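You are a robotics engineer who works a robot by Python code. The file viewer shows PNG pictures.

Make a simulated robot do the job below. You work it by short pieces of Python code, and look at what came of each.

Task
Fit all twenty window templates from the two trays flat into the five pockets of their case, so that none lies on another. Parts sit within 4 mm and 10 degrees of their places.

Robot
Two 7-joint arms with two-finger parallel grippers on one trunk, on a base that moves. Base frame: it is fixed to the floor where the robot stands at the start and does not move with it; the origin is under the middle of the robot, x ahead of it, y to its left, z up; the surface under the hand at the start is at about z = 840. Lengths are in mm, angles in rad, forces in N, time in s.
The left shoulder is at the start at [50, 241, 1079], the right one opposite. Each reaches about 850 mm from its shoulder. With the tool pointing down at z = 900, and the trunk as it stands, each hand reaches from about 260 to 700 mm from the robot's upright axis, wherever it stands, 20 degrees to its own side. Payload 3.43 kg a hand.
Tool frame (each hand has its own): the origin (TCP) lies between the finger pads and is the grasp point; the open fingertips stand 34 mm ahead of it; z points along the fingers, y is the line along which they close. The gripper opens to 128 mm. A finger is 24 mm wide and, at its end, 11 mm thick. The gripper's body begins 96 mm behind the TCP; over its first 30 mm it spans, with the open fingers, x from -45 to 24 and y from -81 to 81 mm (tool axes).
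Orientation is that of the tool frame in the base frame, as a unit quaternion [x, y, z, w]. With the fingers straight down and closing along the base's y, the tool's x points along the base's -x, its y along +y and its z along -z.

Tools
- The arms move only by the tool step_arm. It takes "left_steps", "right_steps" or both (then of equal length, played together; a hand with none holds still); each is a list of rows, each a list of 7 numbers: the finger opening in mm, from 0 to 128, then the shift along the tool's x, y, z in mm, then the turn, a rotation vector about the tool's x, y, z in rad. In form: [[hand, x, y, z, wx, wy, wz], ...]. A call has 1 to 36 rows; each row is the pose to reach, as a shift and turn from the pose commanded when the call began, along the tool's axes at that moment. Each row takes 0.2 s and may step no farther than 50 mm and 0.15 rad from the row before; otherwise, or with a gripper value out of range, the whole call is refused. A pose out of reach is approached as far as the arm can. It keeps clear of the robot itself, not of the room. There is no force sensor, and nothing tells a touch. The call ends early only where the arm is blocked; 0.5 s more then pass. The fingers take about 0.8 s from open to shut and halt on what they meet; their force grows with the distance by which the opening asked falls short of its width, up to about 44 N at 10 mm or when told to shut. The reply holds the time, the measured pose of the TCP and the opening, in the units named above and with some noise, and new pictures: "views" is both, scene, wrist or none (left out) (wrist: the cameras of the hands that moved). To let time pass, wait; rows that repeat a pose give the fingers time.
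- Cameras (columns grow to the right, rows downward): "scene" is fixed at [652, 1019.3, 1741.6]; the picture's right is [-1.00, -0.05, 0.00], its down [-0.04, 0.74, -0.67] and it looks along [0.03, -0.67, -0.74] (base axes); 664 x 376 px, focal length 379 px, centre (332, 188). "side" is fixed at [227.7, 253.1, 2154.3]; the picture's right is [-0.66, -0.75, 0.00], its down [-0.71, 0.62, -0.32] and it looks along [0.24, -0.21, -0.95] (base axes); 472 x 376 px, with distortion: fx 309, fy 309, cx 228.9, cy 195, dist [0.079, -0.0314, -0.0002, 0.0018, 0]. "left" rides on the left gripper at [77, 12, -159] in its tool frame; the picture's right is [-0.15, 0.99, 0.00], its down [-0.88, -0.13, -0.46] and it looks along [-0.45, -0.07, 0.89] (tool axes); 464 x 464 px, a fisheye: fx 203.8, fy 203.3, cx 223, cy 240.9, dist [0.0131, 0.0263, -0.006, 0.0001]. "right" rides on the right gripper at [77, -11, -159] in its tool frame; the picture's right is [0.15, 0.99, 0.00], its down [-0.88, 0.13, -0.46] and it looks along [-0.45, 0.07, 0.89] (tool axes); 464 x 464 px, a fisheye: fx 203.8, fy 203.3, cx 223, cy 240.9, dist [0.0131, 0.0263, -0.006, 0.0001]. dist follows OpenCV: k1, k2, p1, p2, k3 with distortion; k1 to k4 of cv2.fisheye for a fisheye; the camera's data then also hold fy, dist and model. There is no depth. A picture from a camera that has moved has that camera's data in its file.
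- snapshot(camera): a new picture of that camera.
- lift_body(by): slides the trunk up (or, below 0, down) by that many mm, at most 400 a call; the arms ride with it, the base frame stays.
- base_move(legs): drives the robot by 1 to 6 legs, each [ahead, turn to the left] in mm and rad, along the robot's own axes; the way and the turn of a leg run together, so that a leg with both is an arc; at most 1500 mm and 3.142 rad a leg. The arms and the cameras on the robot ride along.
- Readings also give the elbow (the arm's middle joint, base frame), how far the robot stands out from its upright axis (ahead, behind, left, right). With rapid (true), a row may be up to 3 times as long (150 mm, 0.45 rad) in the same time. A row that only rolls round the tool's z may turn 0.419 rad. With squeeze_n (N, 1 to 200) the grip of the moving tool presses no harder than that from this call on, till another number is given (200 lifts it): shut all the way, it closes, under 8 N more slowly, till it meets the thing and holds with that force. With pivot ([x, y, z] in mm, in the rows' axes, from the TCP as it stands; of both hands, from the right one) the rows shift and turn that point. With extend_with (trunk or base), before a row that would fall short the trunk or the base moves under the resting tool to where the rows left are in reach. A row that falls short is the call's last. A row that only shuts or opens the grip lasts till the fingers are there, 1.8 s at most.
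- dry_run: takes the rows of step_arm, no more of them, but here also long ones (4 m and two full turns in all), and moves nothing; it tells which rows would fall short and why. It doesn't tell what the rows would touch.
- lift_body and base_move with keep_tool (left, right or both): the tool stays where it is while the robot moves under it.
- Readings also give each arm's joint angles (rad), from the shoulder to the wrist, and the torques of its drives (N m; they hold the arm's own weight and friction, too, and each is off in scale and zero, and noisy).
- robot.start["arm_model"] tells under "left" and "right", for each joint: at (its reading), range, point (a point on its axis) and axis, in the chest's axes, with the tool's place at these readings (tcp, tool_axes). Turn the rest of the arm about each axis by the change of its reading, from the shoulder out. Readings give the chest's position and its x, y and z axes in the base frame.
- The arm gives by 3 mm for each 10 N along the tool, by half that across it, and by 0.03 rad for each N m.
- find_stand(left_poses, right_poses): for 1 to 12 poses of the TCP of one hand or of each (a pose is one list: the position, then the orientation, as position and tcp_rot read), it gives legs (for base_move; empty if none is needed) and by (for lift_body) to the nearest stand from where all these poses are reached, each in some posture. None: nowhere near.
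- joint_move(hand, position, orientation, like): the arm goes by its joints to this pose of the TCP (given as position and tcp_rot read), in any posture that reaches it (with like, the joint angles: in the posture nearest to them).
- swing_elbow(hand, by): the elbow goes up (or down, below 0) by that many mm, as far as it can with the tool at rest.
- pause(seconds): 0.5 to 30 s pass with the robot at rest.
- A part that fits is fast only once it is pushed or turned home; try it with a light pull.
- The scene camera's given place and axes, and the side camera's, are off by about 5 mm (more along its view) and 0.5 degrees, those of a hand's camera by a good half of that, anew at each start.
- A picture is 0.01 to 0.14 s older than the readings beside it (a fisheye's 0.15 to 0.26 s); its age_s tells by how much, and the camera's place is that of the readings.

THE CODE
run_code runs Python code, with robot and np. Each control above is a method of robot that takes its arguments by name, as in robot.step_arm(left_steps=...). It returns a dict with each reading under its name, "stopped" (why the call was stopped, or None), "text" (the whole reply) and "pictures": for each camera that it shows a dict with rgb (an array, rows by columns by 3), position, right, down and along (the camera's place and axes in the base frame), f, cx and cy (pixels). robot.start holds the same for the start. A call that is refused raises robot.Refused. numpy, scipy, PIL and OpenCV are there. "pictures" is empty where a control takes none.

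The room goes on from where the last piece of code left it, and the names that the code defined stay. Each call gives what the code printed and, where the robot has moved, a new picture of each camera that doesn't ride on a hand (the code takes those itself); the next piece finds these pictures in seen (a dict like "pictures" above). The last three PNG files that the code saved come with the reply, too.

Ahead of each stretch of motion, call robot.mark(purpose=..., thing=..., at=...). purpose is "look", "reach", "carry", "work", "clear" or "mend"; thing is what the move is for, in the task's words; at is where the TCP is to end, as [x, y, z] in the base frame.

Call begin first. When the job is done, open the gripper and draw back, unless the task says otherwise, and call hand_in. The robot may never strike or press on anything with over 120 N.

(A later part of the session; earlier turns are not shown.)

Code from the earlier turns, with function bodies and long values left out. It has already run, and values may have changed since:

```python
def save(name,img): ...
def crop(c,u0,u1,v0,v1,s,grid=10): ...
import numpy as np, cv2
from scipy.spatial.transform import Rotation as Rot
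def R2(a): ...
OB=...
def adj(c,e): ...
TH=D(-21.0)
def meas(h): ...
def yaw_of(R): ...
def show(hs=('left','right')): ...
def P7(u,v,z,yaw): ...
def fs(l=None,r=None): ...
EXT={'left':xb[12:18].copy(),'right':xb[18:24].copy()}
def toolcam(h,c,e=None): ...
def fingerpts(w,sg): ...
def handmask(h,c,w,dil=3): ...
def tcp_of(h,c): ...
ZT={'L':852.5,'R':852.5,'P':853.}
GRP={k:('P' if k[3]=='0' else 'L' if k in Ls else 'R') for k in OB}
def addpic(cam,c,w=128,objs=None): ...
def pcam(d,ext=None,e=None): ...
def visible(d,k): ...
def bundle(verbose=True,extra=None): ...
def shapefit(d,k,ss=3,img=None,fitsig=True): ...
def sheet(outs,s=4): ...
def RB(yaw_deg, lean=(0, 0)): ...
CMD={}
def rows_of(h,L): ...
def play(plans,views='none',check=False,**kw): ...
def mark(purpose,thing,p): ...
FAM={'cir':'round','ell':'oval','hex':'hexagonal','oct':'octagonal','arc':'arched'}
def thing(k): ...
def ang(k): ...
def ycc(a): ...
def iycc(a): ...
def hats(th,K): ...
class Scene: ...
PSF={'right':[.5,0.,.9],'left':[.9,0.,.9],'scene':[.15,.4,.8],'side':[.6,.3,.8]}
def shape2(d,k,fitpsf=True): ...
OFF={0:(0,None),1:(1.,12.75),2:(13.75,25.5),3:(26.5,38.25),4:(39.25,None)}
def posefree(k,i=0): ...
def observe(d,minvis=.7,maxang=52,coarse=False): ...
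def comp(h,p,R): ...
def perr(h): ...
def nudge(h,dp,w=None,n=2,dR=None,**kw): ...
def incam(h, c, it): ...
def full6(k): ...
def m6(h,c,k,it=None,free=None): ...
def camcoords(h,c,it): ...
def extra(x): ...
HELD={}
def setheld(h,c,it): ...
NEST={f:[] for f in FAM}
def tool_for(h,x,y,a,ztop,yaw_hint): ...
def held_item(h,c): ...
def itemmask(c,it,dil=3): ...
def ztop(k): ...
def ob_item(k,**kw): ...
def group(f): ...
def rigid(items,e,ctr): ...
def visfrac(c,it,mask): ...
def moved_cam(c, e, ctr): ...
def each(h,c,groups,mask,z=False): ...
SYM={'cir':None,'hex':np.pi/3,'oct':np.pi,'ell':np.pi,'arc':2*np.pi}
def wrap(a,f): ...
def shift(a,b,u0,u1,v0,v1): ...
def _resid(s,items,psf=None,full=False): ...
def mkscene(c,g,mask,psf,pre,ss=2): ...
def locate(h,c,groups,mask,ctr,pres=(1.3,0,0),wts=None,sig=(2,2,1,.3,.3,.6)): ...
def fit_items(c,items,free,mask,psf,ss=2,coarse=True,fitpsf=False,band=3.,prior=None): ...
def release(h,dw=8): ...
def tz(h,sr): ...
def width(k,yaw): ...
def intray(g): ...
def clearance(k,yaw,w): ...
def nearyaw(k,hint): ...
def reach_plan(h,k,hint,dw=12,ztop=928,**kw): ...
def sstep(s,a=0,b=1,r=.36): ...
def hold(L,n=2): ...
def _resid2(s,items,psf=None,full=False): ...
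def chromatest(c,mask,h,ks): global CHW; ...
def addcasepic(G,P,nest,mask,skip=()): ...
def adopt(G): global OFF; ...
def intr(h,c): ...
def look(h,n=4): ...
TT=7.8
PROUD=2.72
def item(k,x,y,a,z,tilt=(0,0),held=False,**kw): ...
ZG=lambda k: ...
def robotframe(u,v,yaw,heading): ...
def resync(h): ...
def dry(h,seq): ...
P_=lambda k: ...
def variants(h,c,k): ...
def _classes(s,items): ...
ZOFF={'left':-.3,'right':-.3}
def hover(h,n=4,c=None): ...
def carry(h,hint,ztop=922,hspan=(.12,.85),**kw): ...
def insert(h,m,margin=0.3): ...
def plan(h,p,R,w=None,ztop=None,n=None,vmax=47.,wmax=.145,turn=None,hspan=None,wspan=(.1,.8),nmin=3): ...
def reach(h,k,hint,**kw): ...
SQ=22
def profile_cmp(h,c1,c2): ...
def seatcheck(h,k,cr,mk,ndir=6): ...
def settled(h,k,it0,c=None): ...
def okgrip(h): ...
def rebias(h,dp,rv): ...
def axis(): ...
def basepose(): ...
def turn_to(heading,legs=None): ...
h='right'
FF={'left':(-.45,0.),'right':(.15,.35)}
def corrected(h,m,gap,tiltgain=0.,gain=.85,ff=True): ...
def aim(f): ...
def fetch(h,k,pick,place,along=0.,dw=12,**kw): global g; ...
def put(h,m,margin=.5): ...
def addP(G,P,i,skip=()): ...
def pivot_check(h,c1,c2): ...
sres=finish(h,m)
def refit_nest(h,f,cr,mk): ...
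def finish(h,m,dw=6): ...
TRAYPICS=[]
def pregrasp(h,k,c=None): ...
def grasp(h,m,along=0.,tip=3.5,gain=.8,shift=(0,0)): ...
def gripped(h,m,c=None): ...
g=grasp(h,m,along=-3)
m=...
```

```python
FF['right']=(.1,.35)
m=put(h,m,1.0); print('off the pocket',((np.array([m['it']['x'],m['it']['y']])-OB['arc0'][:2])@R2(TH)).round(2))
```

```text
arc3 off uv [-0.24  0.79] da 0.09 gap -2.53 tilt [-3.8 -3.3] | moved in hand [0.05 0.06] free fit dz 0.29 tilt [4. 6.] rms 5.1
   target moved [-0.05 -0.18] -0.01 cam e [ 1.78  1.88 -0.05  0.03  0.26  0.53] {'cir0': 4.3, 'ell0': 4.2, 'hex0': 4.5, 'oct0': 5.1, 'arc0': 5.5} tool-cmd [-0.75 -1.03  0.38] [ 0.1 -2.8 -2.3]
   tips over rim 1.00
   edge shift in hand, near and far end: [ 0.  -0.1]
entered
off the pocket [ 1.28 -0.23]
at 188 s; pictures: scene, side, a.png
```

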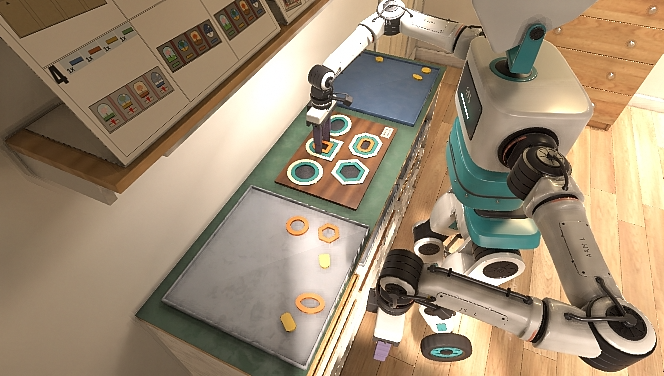

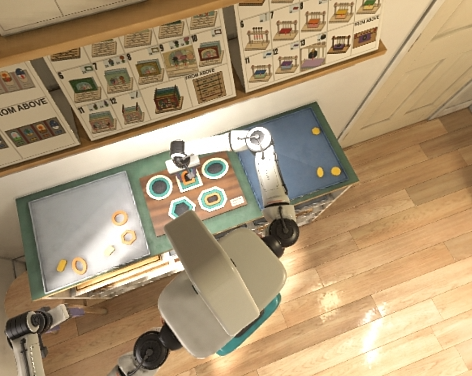

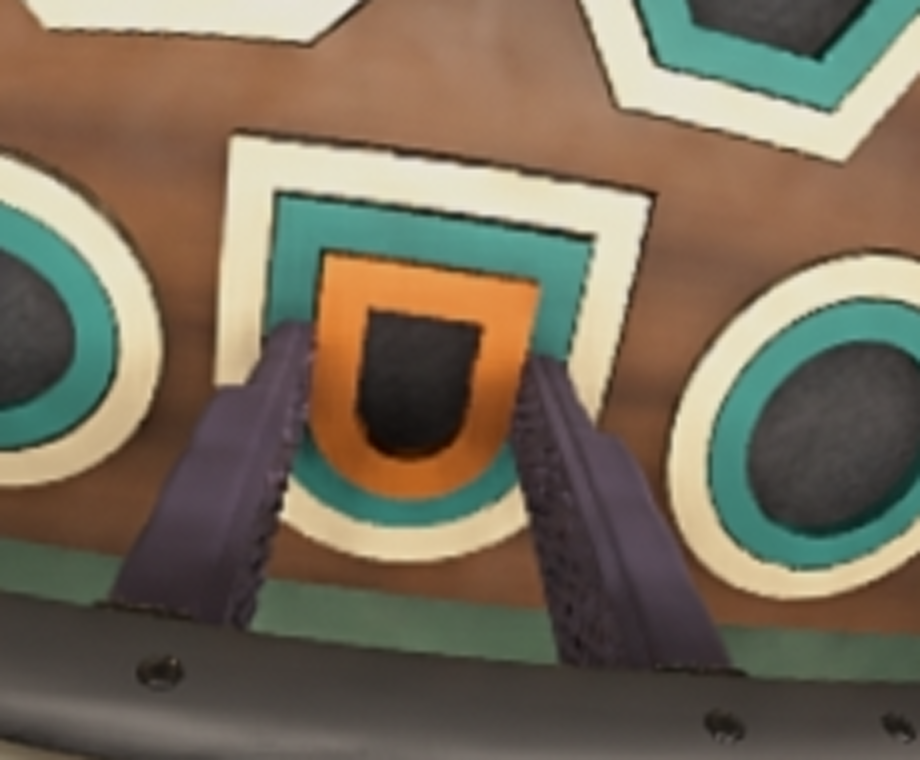

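```python
sres=finish(h,m)
if sres['ok']:
    pr,yr=robotframe(500,-245,-40,30); print(pr@R2(TH),yr)
    mark('clear',thing('arc3'),np.r_[pr,1000.])
    play({'right':plan('right',np.r_[pr,1000.],RB(yr),40,hspan=(.14,1),wspan=(.3,.9),nmin=16)},check=True)
    mark('reach',thing('cir3'),np.r_[OB['cir3'][:2],ZG('cir3')])
    turn_to(-20); show(); h='left'
    print([(y,clearance('cir3',y,77)) for y in(-60,-45,-30,0,30)])
```

```text
arc3 lies: off pocket uv [ 1.12 -0.19] da -0.17 | off its neighbour [-0.8  1. ] dz 0.67 rms 5.2 {'cir0': 4.0, 'ell0': 4.2, 'hex0': 4.3, 'oct0': 5.1, 'arc0': 5.6}
   nest [('arc1', [0.8, -1.2], 0.2), ('arc2', [1.9, -1.2], -0.3), ('arc3', [1.1, -0.2], -0.2)] rms 5.0
[ 400.76 -302.17] -49.80214091318315
left reading-cmd [-1.4  1.7 -1.4] [-4.4 -4.5 -1.2]
right reading-cmd [ 3.2 -3.4  0. ] [-1.1  1.7  8.7]
base [117.09 305.24] -20.367552808445435
left uvz [591.15 638.78 963.7 ] yaw -30.44 lean [ 5.8 -2.5] w 78.8 q [ 1.64  1.67 -1.64  1.99  1.56 -1.57  0.14]
right uvz [ -58.37 -342.68 1000.3 ] yaw -89.87 lean [-1.1 -1.7] w 41.1 q [ 1.65  2.38 -1.46  1.71 -1.6   1.74 -2.6 ]
t 196.5 base [216.6, 240.6, -0.722] chest [218.7, 243.0, 1201.1] [0.0001, 0.0001, 1.0]
[(-60, ('hex3', 9.0)), (-45, ('hex3', 19.8)), (-30, ('rim', 23.6)), (0, ('rim', 23.0)), (30, ('rim', 23.6))]
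at 197 s; pictures: scene, side, a.png
```

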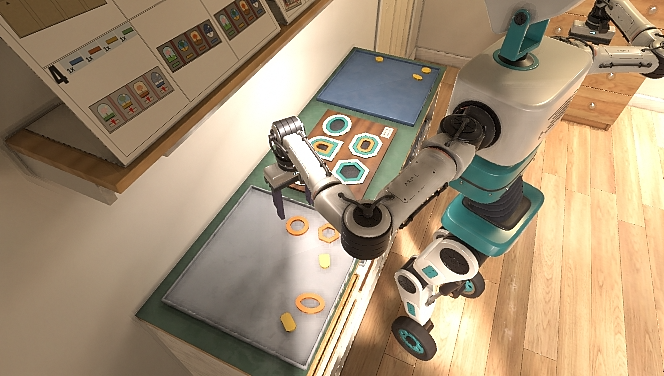

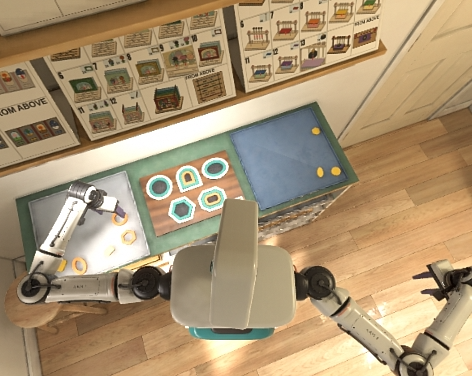

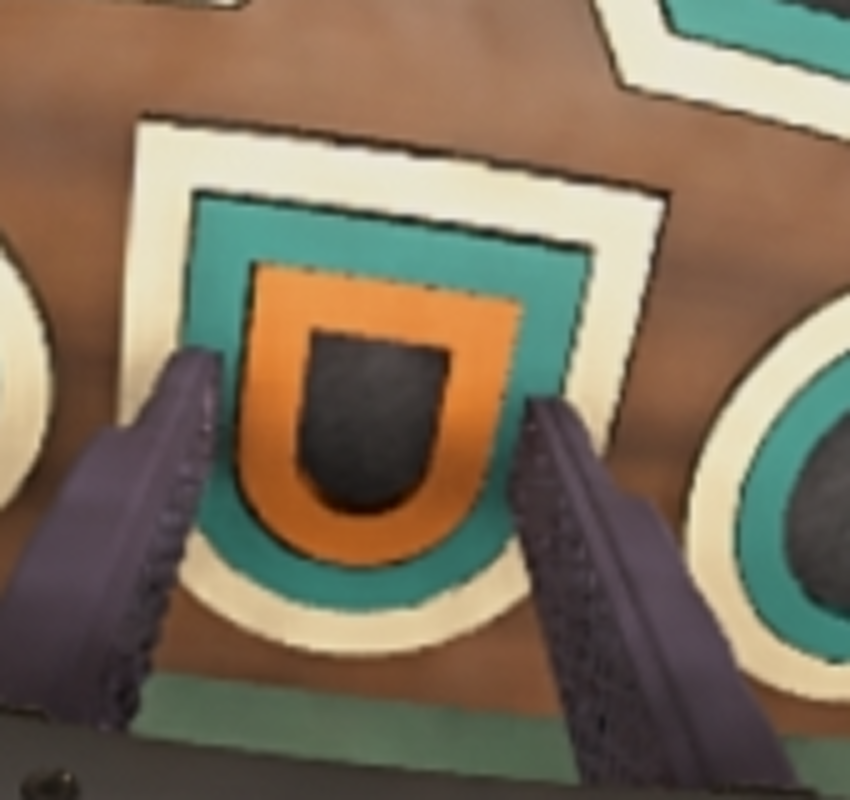

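```python
def aim(f):
    P=OB[f+'0']
    if not NEST[f]: return P.copy(),ZT['P']
    q=OB[NEST[f][-1]]; d=P[:2]-q[:2]; n=np.linalg.norm(d)
    return np.r_[q[:2]+d*min(.12,.15/max(n,1e-6)),q[2]+0.3*wrap(P[2]-q[2],f)],ZT['P']+PROUD
rebias('left',(0,0,-.5),(-3,-3,0)); FF['left']=(-.35,0.)
m=fetch(h,'cir3',-25,15,ztop=None,hspan=(0,.7),nmin=7)
```

```text
cir3 yaw -25.0 open 76.5 clear ('rim', 22.8)
rows 8
cir3 part off uv [1.11 0.33] da 0.00 tips over floor 17.77 (picture 17.74 reading 17.43 cmd 18.30; own size dz 0.32) lean [1.2 3.8] rms 2.4 e [ 1.13  0.29 -0.25 -0.29 -0.12 -0.06] {'cir3': 2.4, 'hex3': 3.5, 'ell3': 2.2, 'arc4': 4.2}
cir3 held: opening 62.8 expected 64.5 in tool [-0.37  0.25 29.1 ] stands out 2.90 (own 1.79 tray 2.08 reading 3.47 cmd 3.25) rms 3.1 2 size [-0.42 -0.03]
yaw 15.0 rows 14
cir3 off uv [ 0.01 -1.6 ] da 0.00 gap 1.67 tilt [-3.5  7.6] | moved in hand [-0.12 -0.05] free fit dz 3.27 tilt [ 3. 23.] rms 3.7
   target moved [-0.35 -0.11] 0.00 cam e [ 1.9   1.41  0.58 -0.04 -0.53  0.25] {'cir0': 3.8, 'ell0': 3.5, 'hex0': 3.3, 'oct0': 3.0, 'arc0': 4.6} tool-cmd [-0.33 -1.58 -2.32] [-1.8  5.7 -8.1]
   edge shift in hand, near and far end: [-0.25  0.15]
left uvz [666.78 437.83 895.4 ] yaw 14.58 lean [ 0.6 -1.9] w 62.8 q [ 1.52  1.   -1.72  1.7   1.52 -1.38  1.31]
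t 203.2 base [216.6, 240.6, -0.724] chest [218.6, 242.9, 1200.8] [0.0, 0.0, 1.0]
at 203 s; pictures: scene, side, b.png
```

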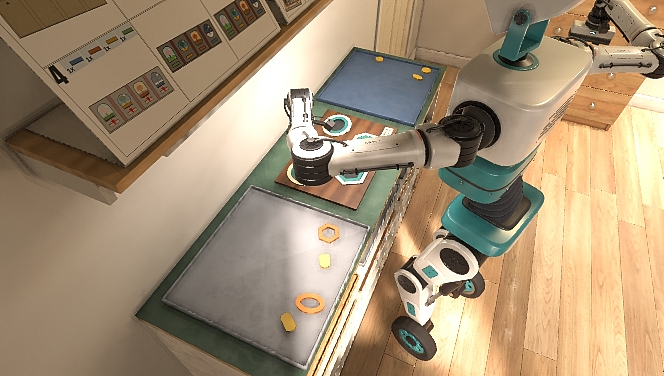

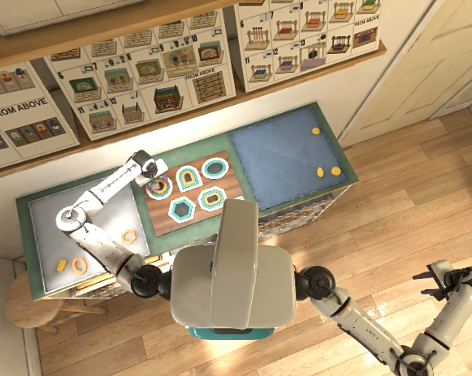

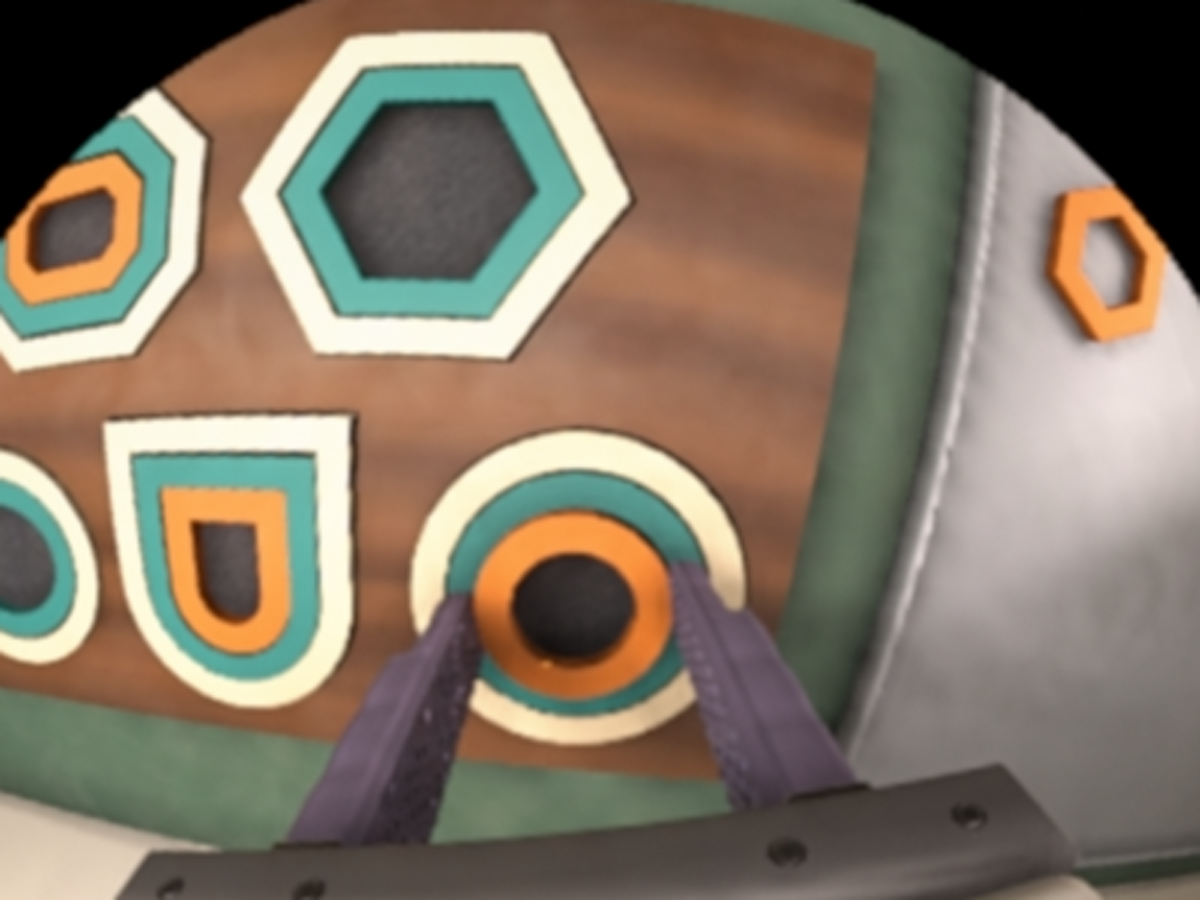

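```python
def insert(h,m,margin=0.3):
    out=HELD[h]['p'][2]+TT-34; p,R=corrected(h,m,-(out-margin))
    L=plan(h,p,R,n=4,hspan=(0,.5))
    if m['gap']<3:   # little room: be across before sinking
        c=CMD[h]; L=plan(h,p,R,n=5,hspan=(0,.4)); L=[(np.r_[q[:2],c['p'][2]+(p[2]-c['p'][2])*sstep((i+1)/5,.2,1,.45)],R_,w) for i,(q,R_,w) in enumerate(L)]
    play({h:hold(L,1)}); m2=hover(h)
    print('   tips over rim %.2f'%(m2['gap']+out)); return m2
FF['left']=(-.25,0.)
m=put(h,m,.6)
```

```text
cir3 off uv [0.19 0.32] da 0.00 gap -2.32 tilt [-4.2  6.6] | moved in hand [-0.14 -0.04] free fit dz 2.77 tilt [ 5. 16.] rms 4.0
   target moved [-0.26 -0.18] 0.00 cam e [ 0.4   1.81  1.84  0.03 -0.4   0.17] {'cir0': 4.2, 'ell0': 3.9, 'hex0': 3.3, 'oct0': 3.1, 'arc0': 4.9} tool-cmd [ 0.14 -1.1  -2.34] [-2.5  4.8 -8.4]
   tips over rim 0.58
   edge shift in hand, near and far end: [ 0.   -0.05]
entered
at 205 s; pictures: scene, side, a.png
```

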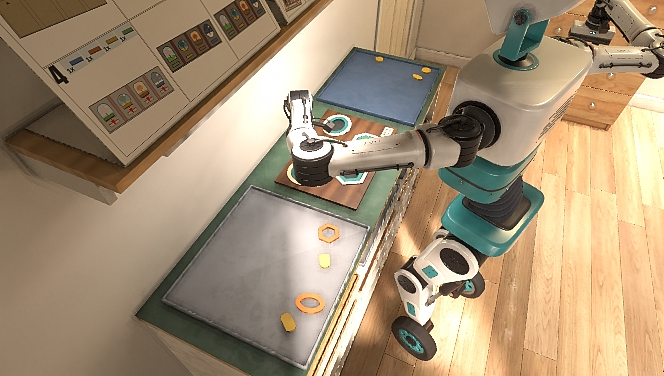

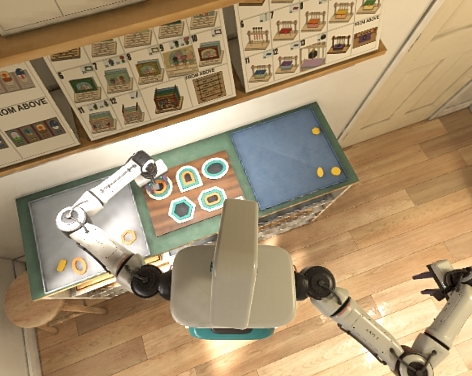

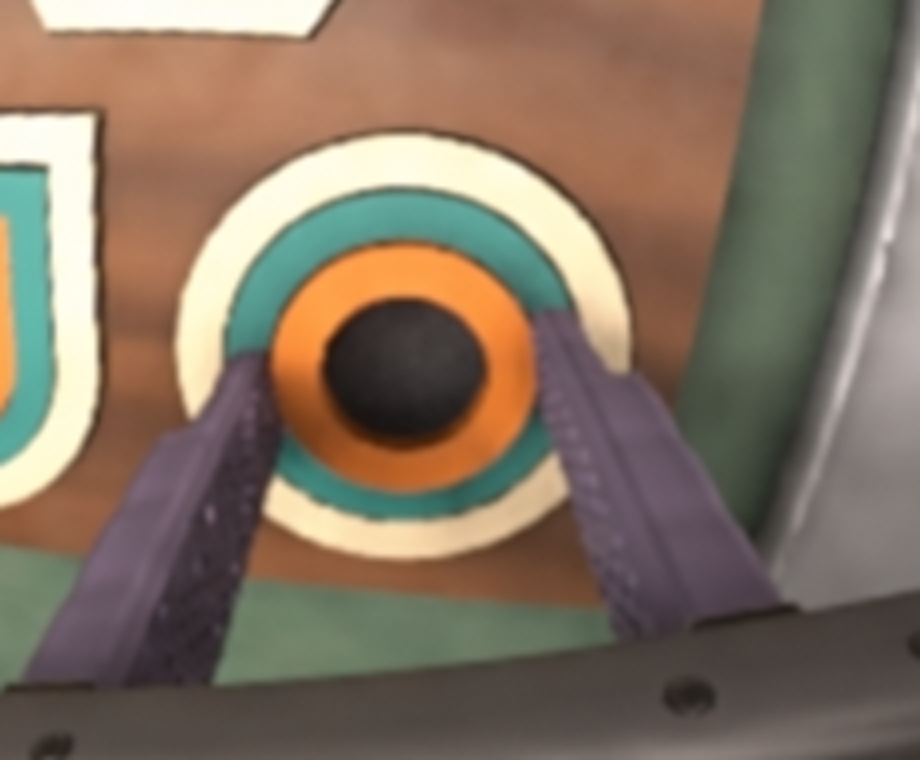

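```python
import inspect
OWN={('left','3'):(1.5,1.3),('left','4'):(0.,50.),('right','4'):(0.,4.),('right','3'):(0.,.9)}
def gripped(h,m,c=None):
    k=m['k']; c=c or look(h); cc=adj(c,EXT[h]); mk=handmask(h,c,c['w']); it=dict(m['it'],held=False)
    X=c['tR'].inv().apply(np.array([it['x'],it['y'],it['z']])-m['tp']); X[1]=0; X[2]=29.5; X=c['tp']+c['tR'].apply(X); it.update(x=X[0],y=X[1],z=X[2])
    o=fit_items(cc,[it],posefree(k)+[(0,'z')],mk,PSF[h],prior={len(posefree(k)):.5} if k[3]=='4' else None); it=o['items'][0]; fl=34+ZT[GRP[k]]-TT
    own=incam(h,c,it)[0][2]+TT-34; rd=.6*c['tp'][2]+.4*meas(h)[0][2]-fl; cm=CMD[h]['p'][2]-fl+ZOFF[h]; b,sg=OWN[h,k[3]]
    gs=[[ob_item(j)] for j in intray(GRP[k]) if j!=k]+[group(f) for f in FAM]; tips=np.nan; est=[(own+b,sg),(rd,.7),(cm,.6)]; lean=c['tR']
    try:
        cr,e,sd,used=locate(h,cc,gs,mk&itemmask(cc,it),np.r_[OB[k][:2],ZT[GRP[k]]],sig=(2,2,.25,.08,.08,.4))
        tp,ln=tz(h,dict(c=c,cr=cr)); tips=tp[2]-fl; est.append((tips,.8 if len(used)>2 else 1.6))
        if len(used)>2: lean=ln
    except Exception as ex: used={}
    out=np.average([a for a,s in est],weights=[s**-2 for a,s in est])
    X=np.array([it['x'],it['y'],it['z']]); d=X-cc['position']; X=X+d*(out-own)/(-d[2]); n=(c['tR']*lean.inv()).apply([0,0,1])
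    o=fit_items(cc,[dict(it,x=X[0],y=X[1],z=X[2],tx=-n[1],ty=n[0])],posefree(k)+[(0,'d0')]+([(0,'d1')] if k[3]!='4' else []),mk,PSF[h],coarse=False)
    setheld(h,c,o['items'][0])
    print(k,'held: opening',c['w'],'expected %.1f'%width(k,np.degrees(yaw_of(c['tR'])-TH)),'in tool',HELD[h]['p'].round(2),'stands out %.2f (own %.2f tray %.2f reading %.2f cmd %.2f)'%(out,own,tips,rd,cm),'rms %.1f'%o['rms'],len(used),'size',o['d'][len(posefree(k)):].round(2),'angle in hand %.2f'%incam(h,c,o['items'][0])[1])
    return dict(c=c,img=o['img'])
sres=finish(h,m); print(sres['ok'])
```

```text
cir3 lies: off pocket uv [ 0.59 -1.33] da 0.00 | off its neighbour [-0.1   0.05] dz -0.29 rms 4.1 {'ell0': 3.5, 'hex0': 2.8, 'oct0': 2.9, 'arc0': 4.8, 'cir0': 4.4}
   nest [('cir1', [0.5, -1.3], 0.0), ('cir2', [0.7, -1.4], 0.0), ('cir3', [0.6, -1.3], 0.0)] rms 3.6
True
at 205 s; pictures: scene, side, a.png
```

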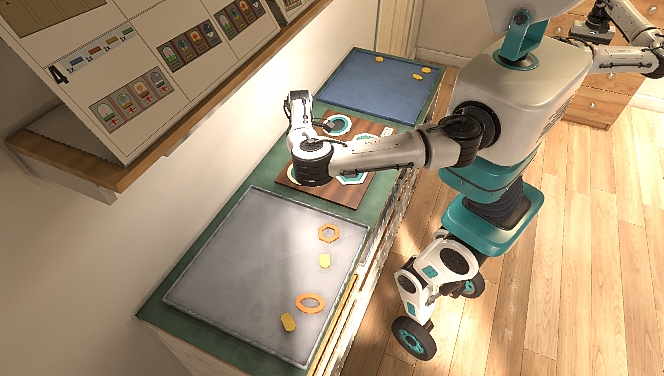

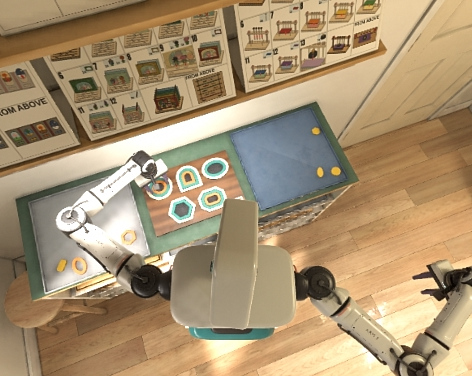

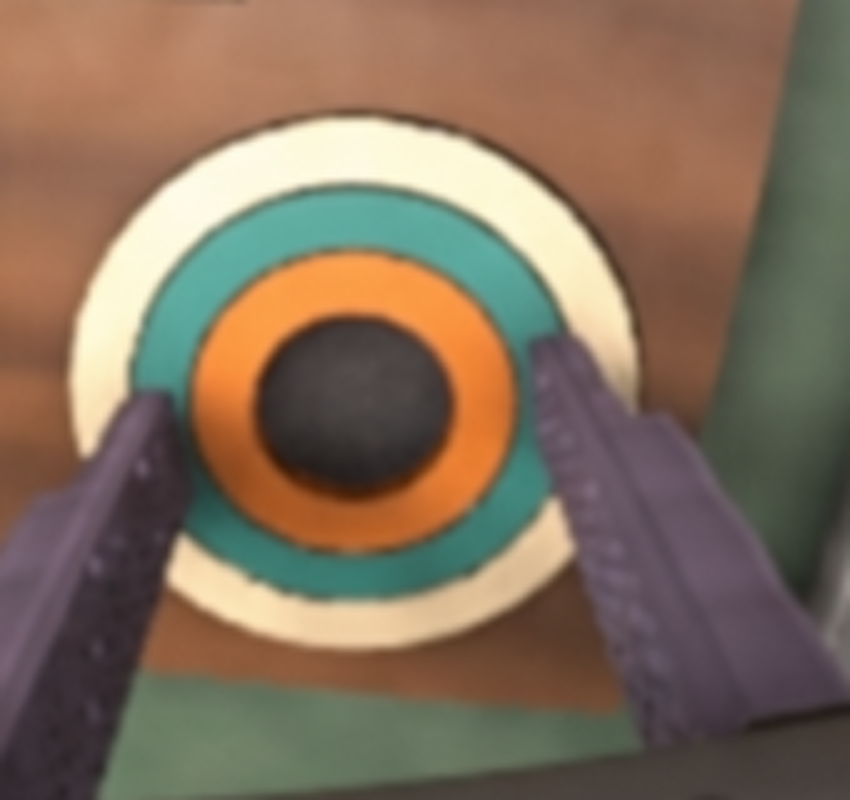

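```python
rebias(h,(-.3,-.8,-.9),(0,2,-4))
m=fetch(h,'hex3',0,30)
```

```text
hex3 yaw -0.5 open 69.9 clear ('rim', 12.7)
rows 15
hex3 part off uv [0.75 0.07] da -0.69 tips over floor 18.17 (picture 17.98 reading 18.55 cmd 18.30; own size dz 0.06) lean [ 4.9 -0.9] rms 4.1 e [ 1.06  0.9  -0.16 -0.09 -0.11 -0.3 ] {'hex3': 4.2, 'ell3': 3.7, 'arc4': 4.9, 'oct4': 3.0, 'hex0': 3.7}
hex3 held: opening 57.7 expected 58.2 in tool [-0.69  0.1  30.05] stands out 3.85 (own 3.08 tray 4.41 reading 4.03 cmd 3.25) rms 4.1 3 size [ 0.14 -0.26] angle in hand 59.90
yaw 29.9 rows 15
hex3 off uv [ 0.95 -0.39] da -0.38 gap 2.74 tilt [3.2 3.6] | moved in hand [-0.23  0.16] free fit dz 3.39 tilt [-15.  35.] rms 4.2
   target moved [-0.33 -0.17] 0.28 cam e [ 0.78  1.45  0.08 -0.   -0.51  0.37] {'ell0': 3.7, 'hex0': 4.2, 'oct0': 3.5, 'arc0': 4.7} tool-cmd [ 0.49 -0.82 -1.26] [ 0.3 -0.4 -3.9]
   edge shift in hand, near and far end: [-0.45  0.15]
left uvz [534.03 377.66 897.4 ] yaw 29.83 lean [7.2 3.4] w 57.1 q [ 1.51  0.95 -1.74  2.15  1.42 -1.41  2.09]
t 213.5 base [216.6, 240.6, -0.724] chest [217.8, 243.2, 1198.7] [0.0, 0.0, 1.0]
at 214 s; pictures: scene, side, b.png
```

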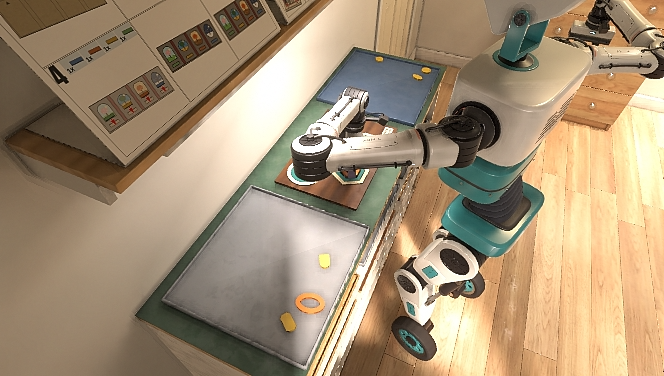

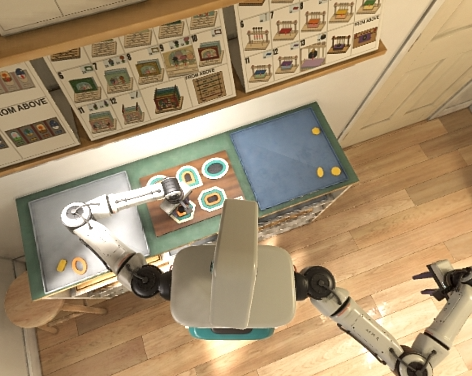

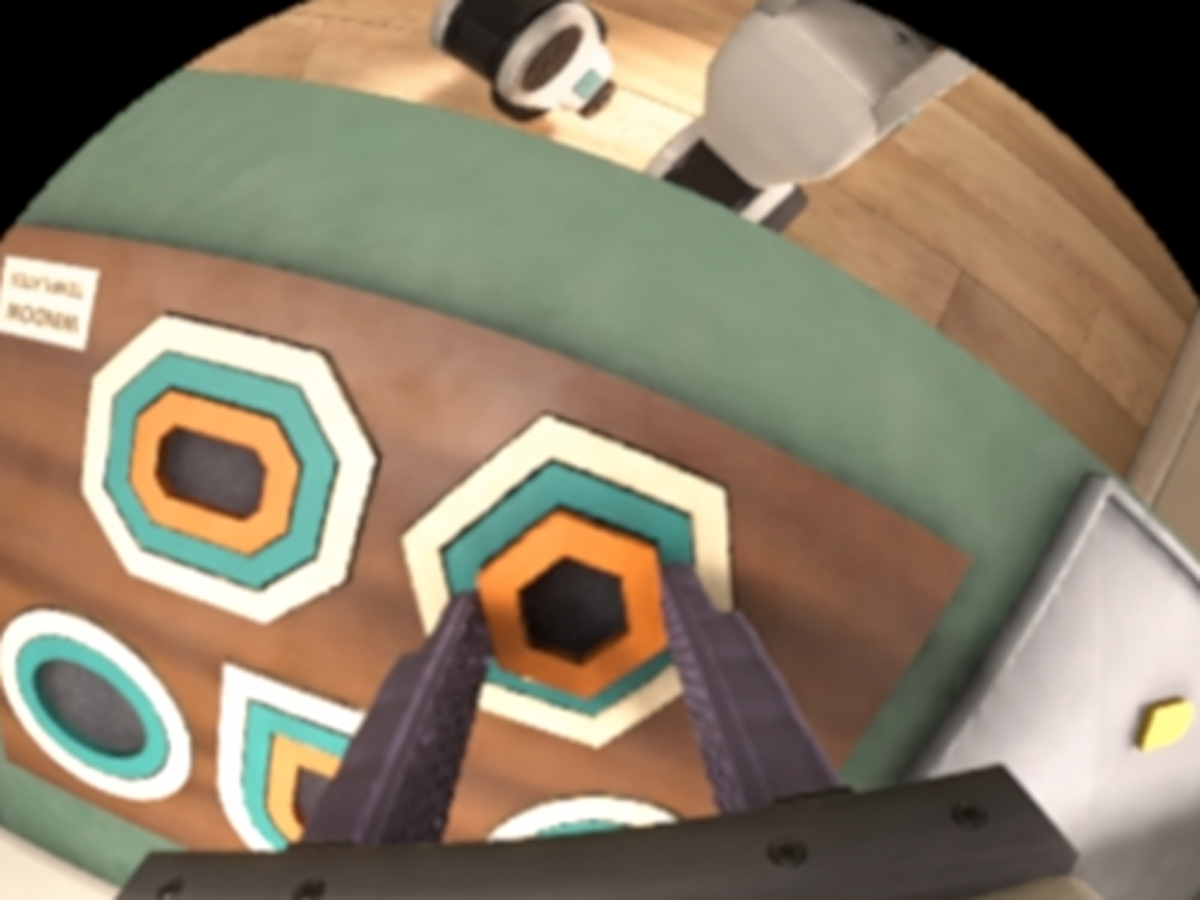

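```python
FF['left']=(-.15,0.)
m=put(h,m,.7)
```

```text
hex3 off uv [-0.67  0.29] da 0.38 gap -2.16 tilt [4.5 3. ] | moved in hand [-0.23  0.21] free fit dz 2.58 tilt [-11.  18.] rms 4.0
   target moved [-0.16 -0.18] 0.08 cam e [ 1.27  2.18  0.32  0.24 -0.36  0.39] {'ell0': 3.1, 'hex0': 3.8, 'oct0': 3.0, 'arc0': 3.9} tool-cmd [ 0.03 -0.58 -0.26] [ 1.6 -1.   0.4]
   tips over rim 1.70
   edge shift in hand, near and far end: [ 0.05 -0.1 ]
entered
at 215 s; pictures: scene, side, a.png
```

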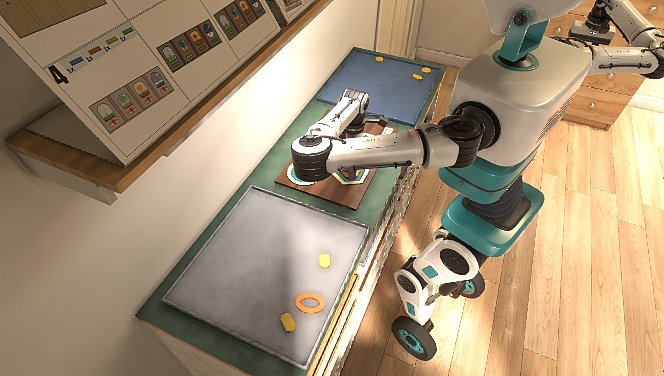

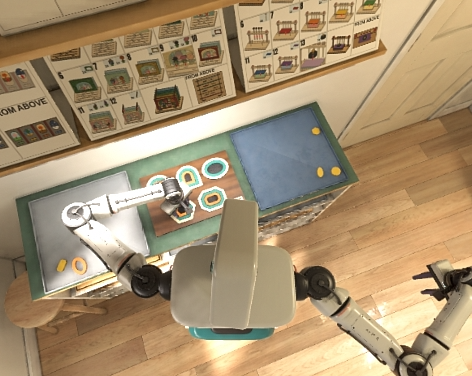

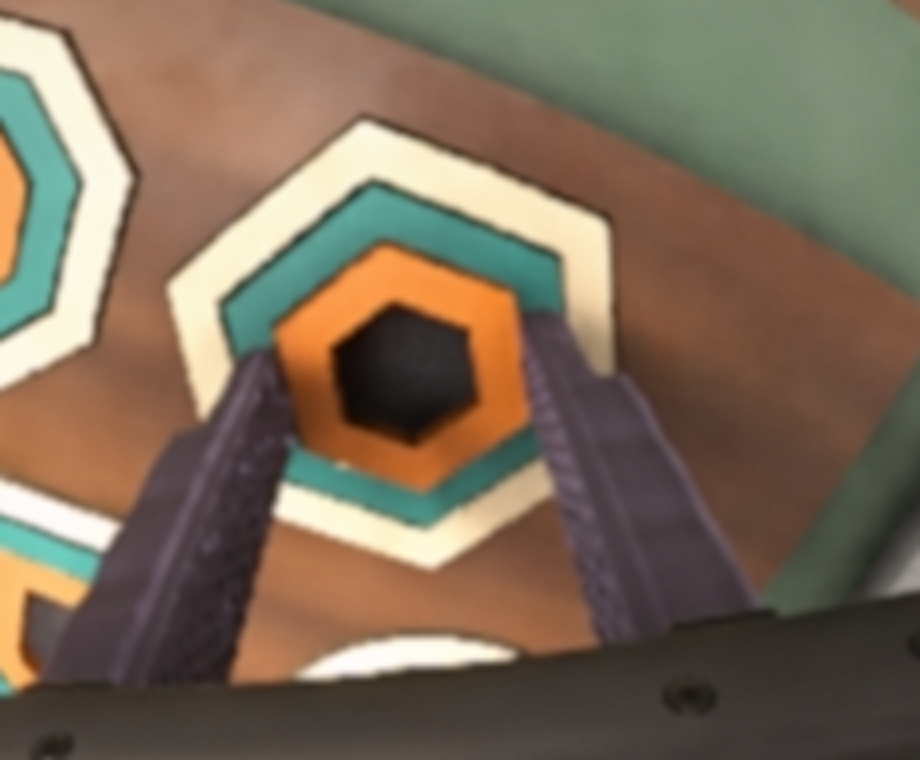

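```python
sres=finish(h,m); print(sres['ok'],clearance('ell3',nearyaw('ell3',15),63))
if sres['ok']: m=fetch(h,'ell3',15,-90)
```

```text
hex3 lies: off pocket uv [ 0.14 -0.03] da 0.05 | off its neighbour [-0.61  0.07] dz 0.84 rms 4.1 {'ell0': 4.2, 'oct0': 3.7, 'arc0': 5.0, 'hex0': 4.4}
   nest [('hex1', [0.5, -0.7], -0.0), ('hex2', [0.8, -0.1], -0.0), ('hex3', [0.1, -0.0], 0.0)] rms 4.1
True ('oct4', 18.0)
ell3 yaw 14.8 open 62.9 clear ('oct4', 18.0)
rows 19
ell3 part off uv [2.26 0.45] da -0.10 tips over floor 18.12 (picture 18.10 reading 18.01 cmd 18.30; own size dz -0.50) lean [0.9 1.2] rms 4.1 e [ 1.57  0.07 -0.32 -0.02  0.01  0.12] {'ell3': 4.1, 'arc4': 2.7}
ell3 held: opening 49.4 expected 50.9 in tool [ 0.46  0.34 29.47] stands out 3.27 (own 3.16 tray 2.00 reading 3.14 cmd 3.25) rms 4.3 1 size [-0.25  0.19] angle in hand -0.37
yaw -89.2 rows 24
ell3 off uv [-1.4  -0.52] da 1.02 gap 2.33 tilt [  4.6 -10.2] | moved in hand [ 0.05 -0.14] free fit dz 2.18 tilt [34. -9.] rms 3.7
   target moved [0.01 0.37] -1.00 cam e [ 1.75  0.45  0.7  -0.35 -0.07  0.52] {'ell0': 4.0, 'hex0': 3.3, 'oct0': 3.5, 'arc0': 3.8} tool-cmd [-1.46 -0.38 -1.68] [ 3.2 -9.1  0.3]
   edge shift in hand, near and far end: [-0.1   0.05]
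left uvz [666.71 176.55 896.8 ] yaw -88.95 lean [7.8 4.4] w 49.4 q [ 1.49  0.21 -1.67  1.09  1.55 -1.44 -0.31]
t 226.7 base [216.6, 240.6, -0.724] chest [217.1, 243.6, 1199.7] [0.0, 0.0, 1.0]
at 227 s; pictures: scene, side, a.png, b.png
```

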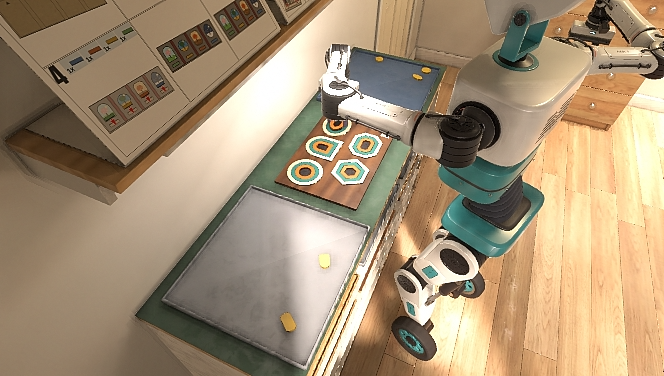

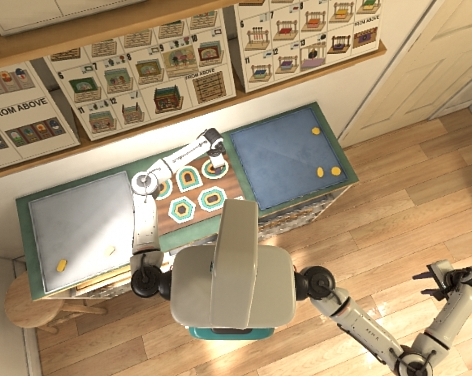

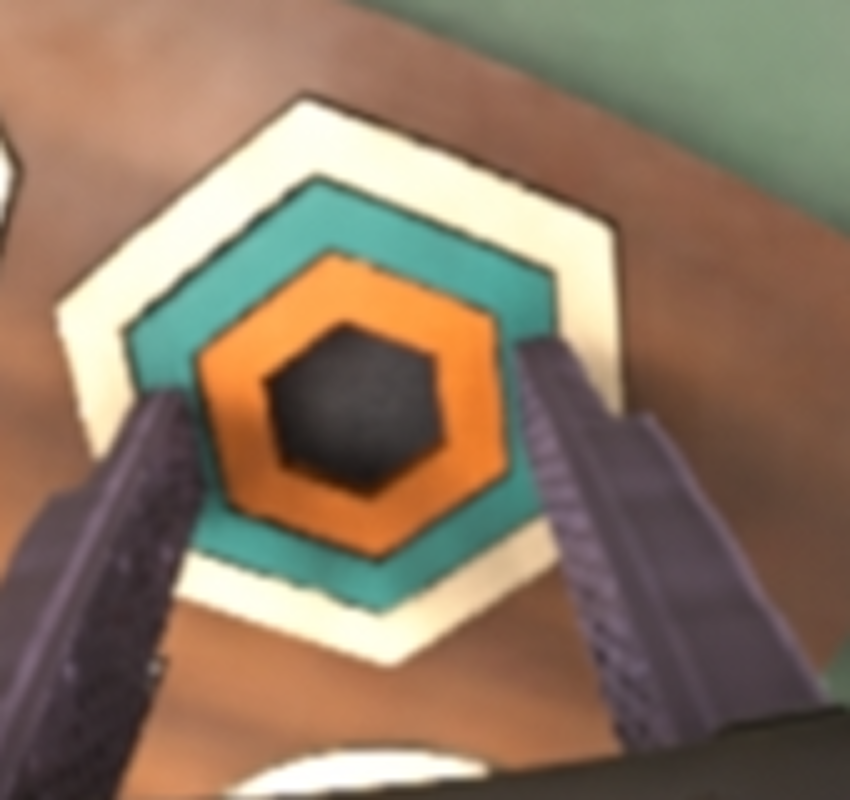

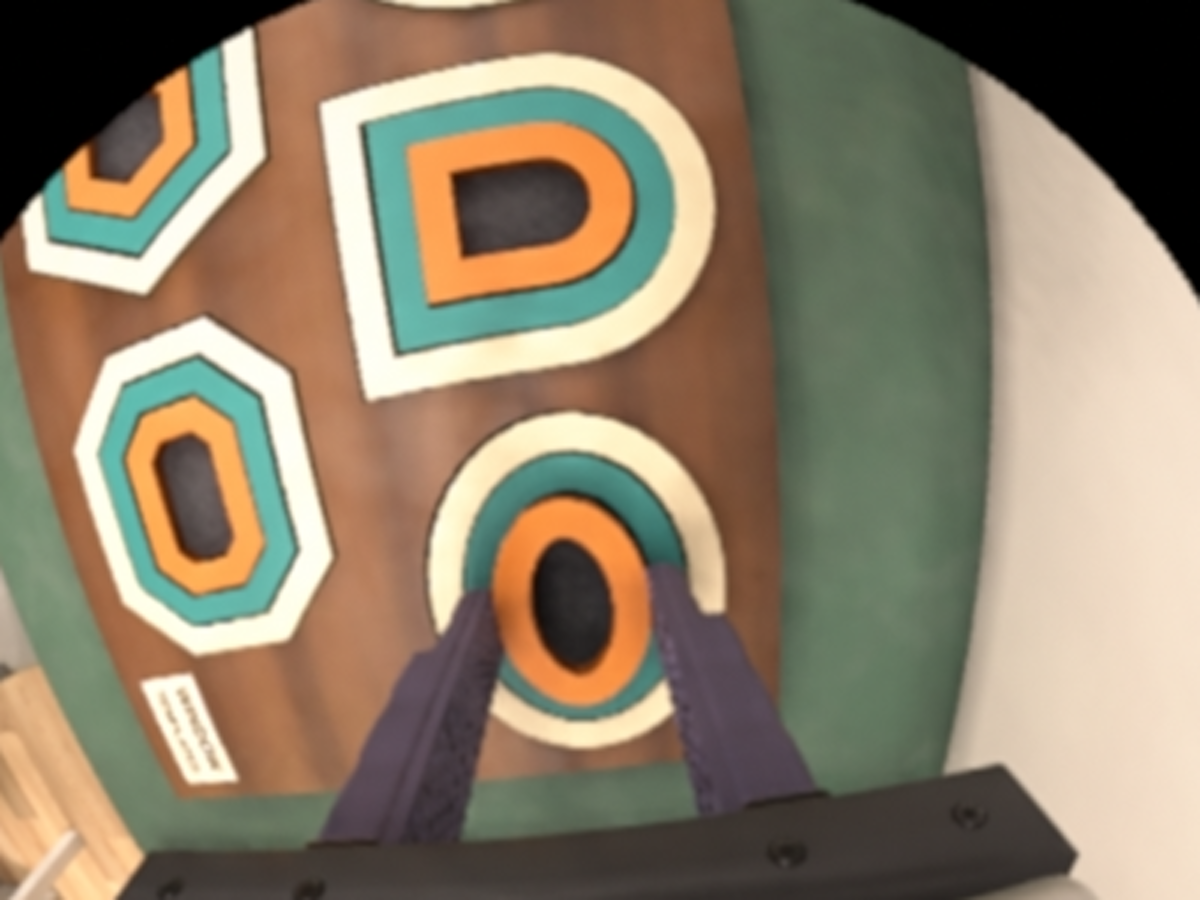

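```python
FF['left']=(0.,-.2)
m=put(h,m,.7)
```

```text
ell3 off uv [0.93 0.37] da 0.04 gap -1.76 tilt [ 3.9 -9.9] | moved in hand [ 0.03 -0.1 ] free fit dz 1.55 tilt [ 22. -11.] rms 3.7
   target moved [0.02 0.4 ] -0.42 cam e [ 0.18  0.58 -0.03 -0.19  0.28  0.21] {'ell0': 3.7, 'hex0': 3.1, 'oct0': 3.3, 'arc0': 3.4} tool-cmd [-0.35  0.34 -0.87] [ 2.5 -8.8  3.2]
   tips over rim 1.51
   edge shift in hand, near and far end: [0. 0.]
entered
at 228 s; pictures: scene, side, a.png
```

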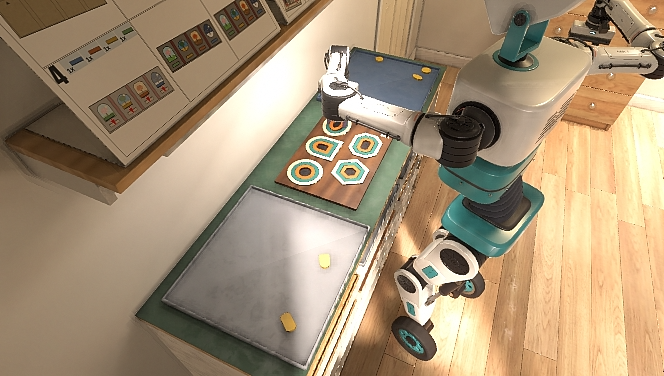

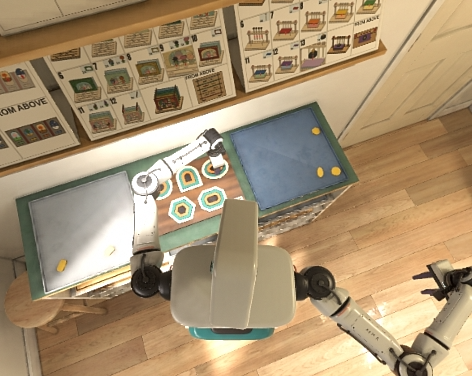

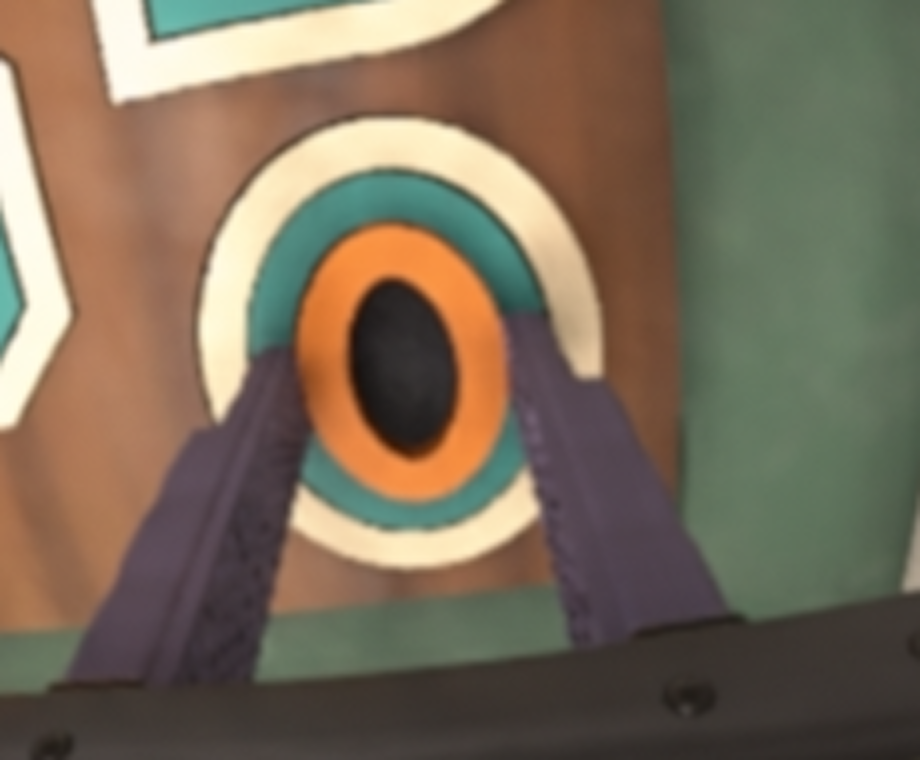

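```python
sres=finish(h,m)
print(sres)
```

```text
ell3 lies: off pocket uv [0.71 0.87] da -0.93 | off its neighbour [0.81 0.87] dz -0.77 rms 3.8 {'hex0': 3.2, 'oct0': 3.2, 'arc0': 3.5, 'ell0': 3.9}
   nest [('ell1', [0.4, 0.1], -1.8), ('ell2', [-0.1, 0.0], -1.4), ('ell3', [0.7, 0.9], -0.9)] rms 3.8
{'c': {'position': array([ 724.4,   -5.6, 1050.3]), 'right': array([ 0.88, -0.48,  0.01]), 'down': array([-0.43, -0.78,  0.45]), 'along': array([-0.22, -0.4 , -0.89]), 'f': 203.8, 'cx': 223.0, 'cy': 240.9, 'fy': 203.3, 'dist': array([ 0.01,  0.03, -0.01,  0.  ]), 'model': 'fisheye', 'age_s': 0.235, 'rgb': array([[[0.25, 0.5 , 0.25],
        [0.25, 0.  , 0.  ],
        [0.5 , 0.25, 0.25],
        ...,
        [0.25, 0.25, 0.  ],
        [0.  , 0.25, 0.  ],
        [0.  , 0.25, 0.  ]],

       [[0.5 , 0.25, 0.25],
        [0.75, 0.25, 0.25],
        [0.5 , 0.25, 0.5 ],
        ...,
        [0.25, 0.5 , 0.  ],
        [0.  , 0.  , 0.  ],
        [0.  , 0.5 , 0.25]],

       [[0.75, 0.5 , 0.75],
        [0.75, 0.5 , 0.5 ],
        [0.5 , 0.25, 0.75],
        ...,
        [0.25, 0.5 , 0.25],
        [0.25, 0.5 , 0.25],
        [0.25, 0.5 , 0.5 ]],

       ...,

       [[0.25, 0.5 , 0.25],
        [0.25, 0.25, 0.25],
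        [0.25, 0.5 , 0.  ],
        ...,
        [0.25, 0.5 , 0.25],
        [0.5 , 0.5 , 0.5 ],
        [0.75, 0.25, 0.5 ]],

       [[0.  , 0.25, 0.25],
        [0.25, 0.25, 0.25],
        [0.  , 0.  , 0.  ],
        ...,
        [0.25, 0.25, 0.25],
        [0.75, 0.25, 0.5 ],
        [0.5 , 0.25, 0.  ]],

       [[0.25, 0.25, 0.25],
        [0.25, 0.25, 0.  ],
        [0.25, 0.5 , 0.25],
        ...,
        [0.75, 0.25, 0.25],
        [0.75, 0.5 , 0.5 ],
        [1.  , 0.  , 0.5 ]]], shape=(464, 464, 3), dtype=float32), 'tp': array([687.7 , -73.63, 891.03]), 'tR': Rotation.from_matrix(array([[ 0.35,  0.94,  0.01],
                            [ 0.94, -0.35,  0.  ],
                            [ 0.  ,  0.01, -1.  ]])), 'w': 55.5}, 'cr': {'position': array([ 724.85,   -9.93, 1046.26]), 'right': array([ 0.88, -0.48,  0.01]), 'down': array([-0.43, -0.78,  0.45]), 'along': array([-0.22, -0.4 , -0.89]), 'f': 203.8, 'cx': 223.0, 'cy': 240.9, 'fy': 203.3, 'dist': array([ 0.01,  0.03, -0.01,  0.  ]), 'model': 'fisheye', 'age_s': 0.235, 'rgb': array([[[0.25, 0.5 , 0.25],
        [0.25, 0.  , 0.  ],
        [0.5 , 0.25, 0.25],
        ...,
        [0.25, 0.25, 0.  ],
        [0.  , 0.25, 0.  ],
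        [0.  , 0.25, 0.  ]],

       [[0.5 , 0.25, 0.25],
        [0.75, 0.25, 0.25],
        [0.5 , 0.25, 0.5 ],
        ...,
        [0.25, 0.5 , 0.  ],
        [0.  , 0.  , 0.  ],
        [0.  , 0.5 , 0.25]],

       [[0.75, 0.5 , 0.75],
        [0.75, 0.5 , 0.5 ],
        [0.5 , 0.25, 0.75],
        ...,
        [0.25, 0.5 , 0.25],
        [0.25, 0.5 , 0.25],
        [0.25, 0.5 , 0.5 ]],

       ...,

       [[0.25, 0.5 , 0.25],
        [0.25, 0.25, 0.25],
        [0.25, 0.5 , 0.  ],
        ...,
        [0.25, 0.5 , 0.25],
        [0.5 , 0.5 , 0.5 ],
        [0.75, 0.25, 0.5 ]],

       [[0.  , 0.25, 0.25],
        [0.25, 0.25, 0.25],
        [0.  , 0.  , 0.  ],
        ...,
        [0.25, 0.25, 0.25],
        [0.75, 0.25, 0.5 ],
        [0.5 , 0.25, 0.  ]],

       [[0.25, 0.25, 0.25],
        [0.25, 0.25, 0.  ],
        [0.25, 0.5 , 0.25],
        ...,
        [0.75, 0.25, 0.25],
        [0.75, 0.5 , 0.5 ],
        [1.  , 0.  , 0.5 ]]], shape=(464, 464, 3), dtype=float32), 'tp': array([687.7 , -73.63, 891.03]), 'tR': Rotation.from_matrix(array([[ 0.35,  0.94,  0.01],
                            [ 0.94, -0.35,  0.  ],
                            [ 0.  ,  0.01, -1.  ]])), 'w': 55.5, 'R': array([[ 0.88, -0.48,  0.01],
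       [-0.43, -0.78,  0.45],
       [-0.21, -0.4 , -0.89]])}, 'it': {'k': 'ell3', 'x': np.float64(687.9225713556805), 'y': np.float64(-73.62079514542617), 'a': np.float64(1.2046753715886742), 'z': np.float64(854.8926192665423), 'tx': 0, 'ty': 0, 'held': False, 'T': 6.6, 'd0': 26.72, 'd1': 38.32, 'p': [np.float64(63.32190954526896), np.float64(52.16433545744605)]}, 'img': array([[[254.  , 251.75, 233.5 ],
        [254.25, 252.  , 233.5 ],
        [254.25, 251.75, 232.5 ],
        ...,
        [128.  , 128.  , 128.  ],
        [128.  , 128.  , 128.  ],
        [128.  , 128.  , 128.  ]],

       [[253.75, 252.  , 233.25],
        [253.75, 251.5 , 231.75],
        [254.  , 251.75, 231.25],
        ...,
        [128.  , 128.  , 128.  ],
        [128.  , 128.  , 128.  ],
        [128.  , 128.  , 128.  ]],

       [[254.  , 251.5 , 232.5 ],
        [253.75, 251.25, 231.25],
        [254.25, 251.5 , 230.25],
        ...,
        [128.  , 128.  , 128.  ],
        [128.  , 128.  , 128.  ],
        [128.  , 128.  , 128.  ]],

       ...,

       [[ 79.75,  65.75,  73.  ],
        [ 77.5 ,  63.  ,  71.  ],
        [ 82.5 ,  67.5 ,  76.25],
        ...,
        [128.  , 128.  , 128.  ],
        [128.  , 128.  , 128.  ],
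        [128.  , 128.  , 128.  ]],

       [[ 77.  ,  63.25,  70.  ],
        [ 77.5 ,  63.  ,  71.  ],
        [ 82.75,  67.75,  77.25],
        ...,
        [128.  , 128.  , 128.  ],
        [128.  , 128.  , 128.  ],
        [128.  , 128.  , 128.  ]],

       [[ 77.  ,  62.75,  70.25],
        [ 78.25,  63.75,  72.  ],
        [ 83.75,  68.25,  78.  ],
        ...,
        [128.  , 128.  , 128.  ],
        [128.  , 128.  , 128.  ],
        [128.  , 128.  , 128.  ]]], shape=(135, 369, 3), dtype=float32), 'rms': np.float64(3.840637879003755), 'ok': np.True_}
at 229 s; pictures: scene, side, a.png
```

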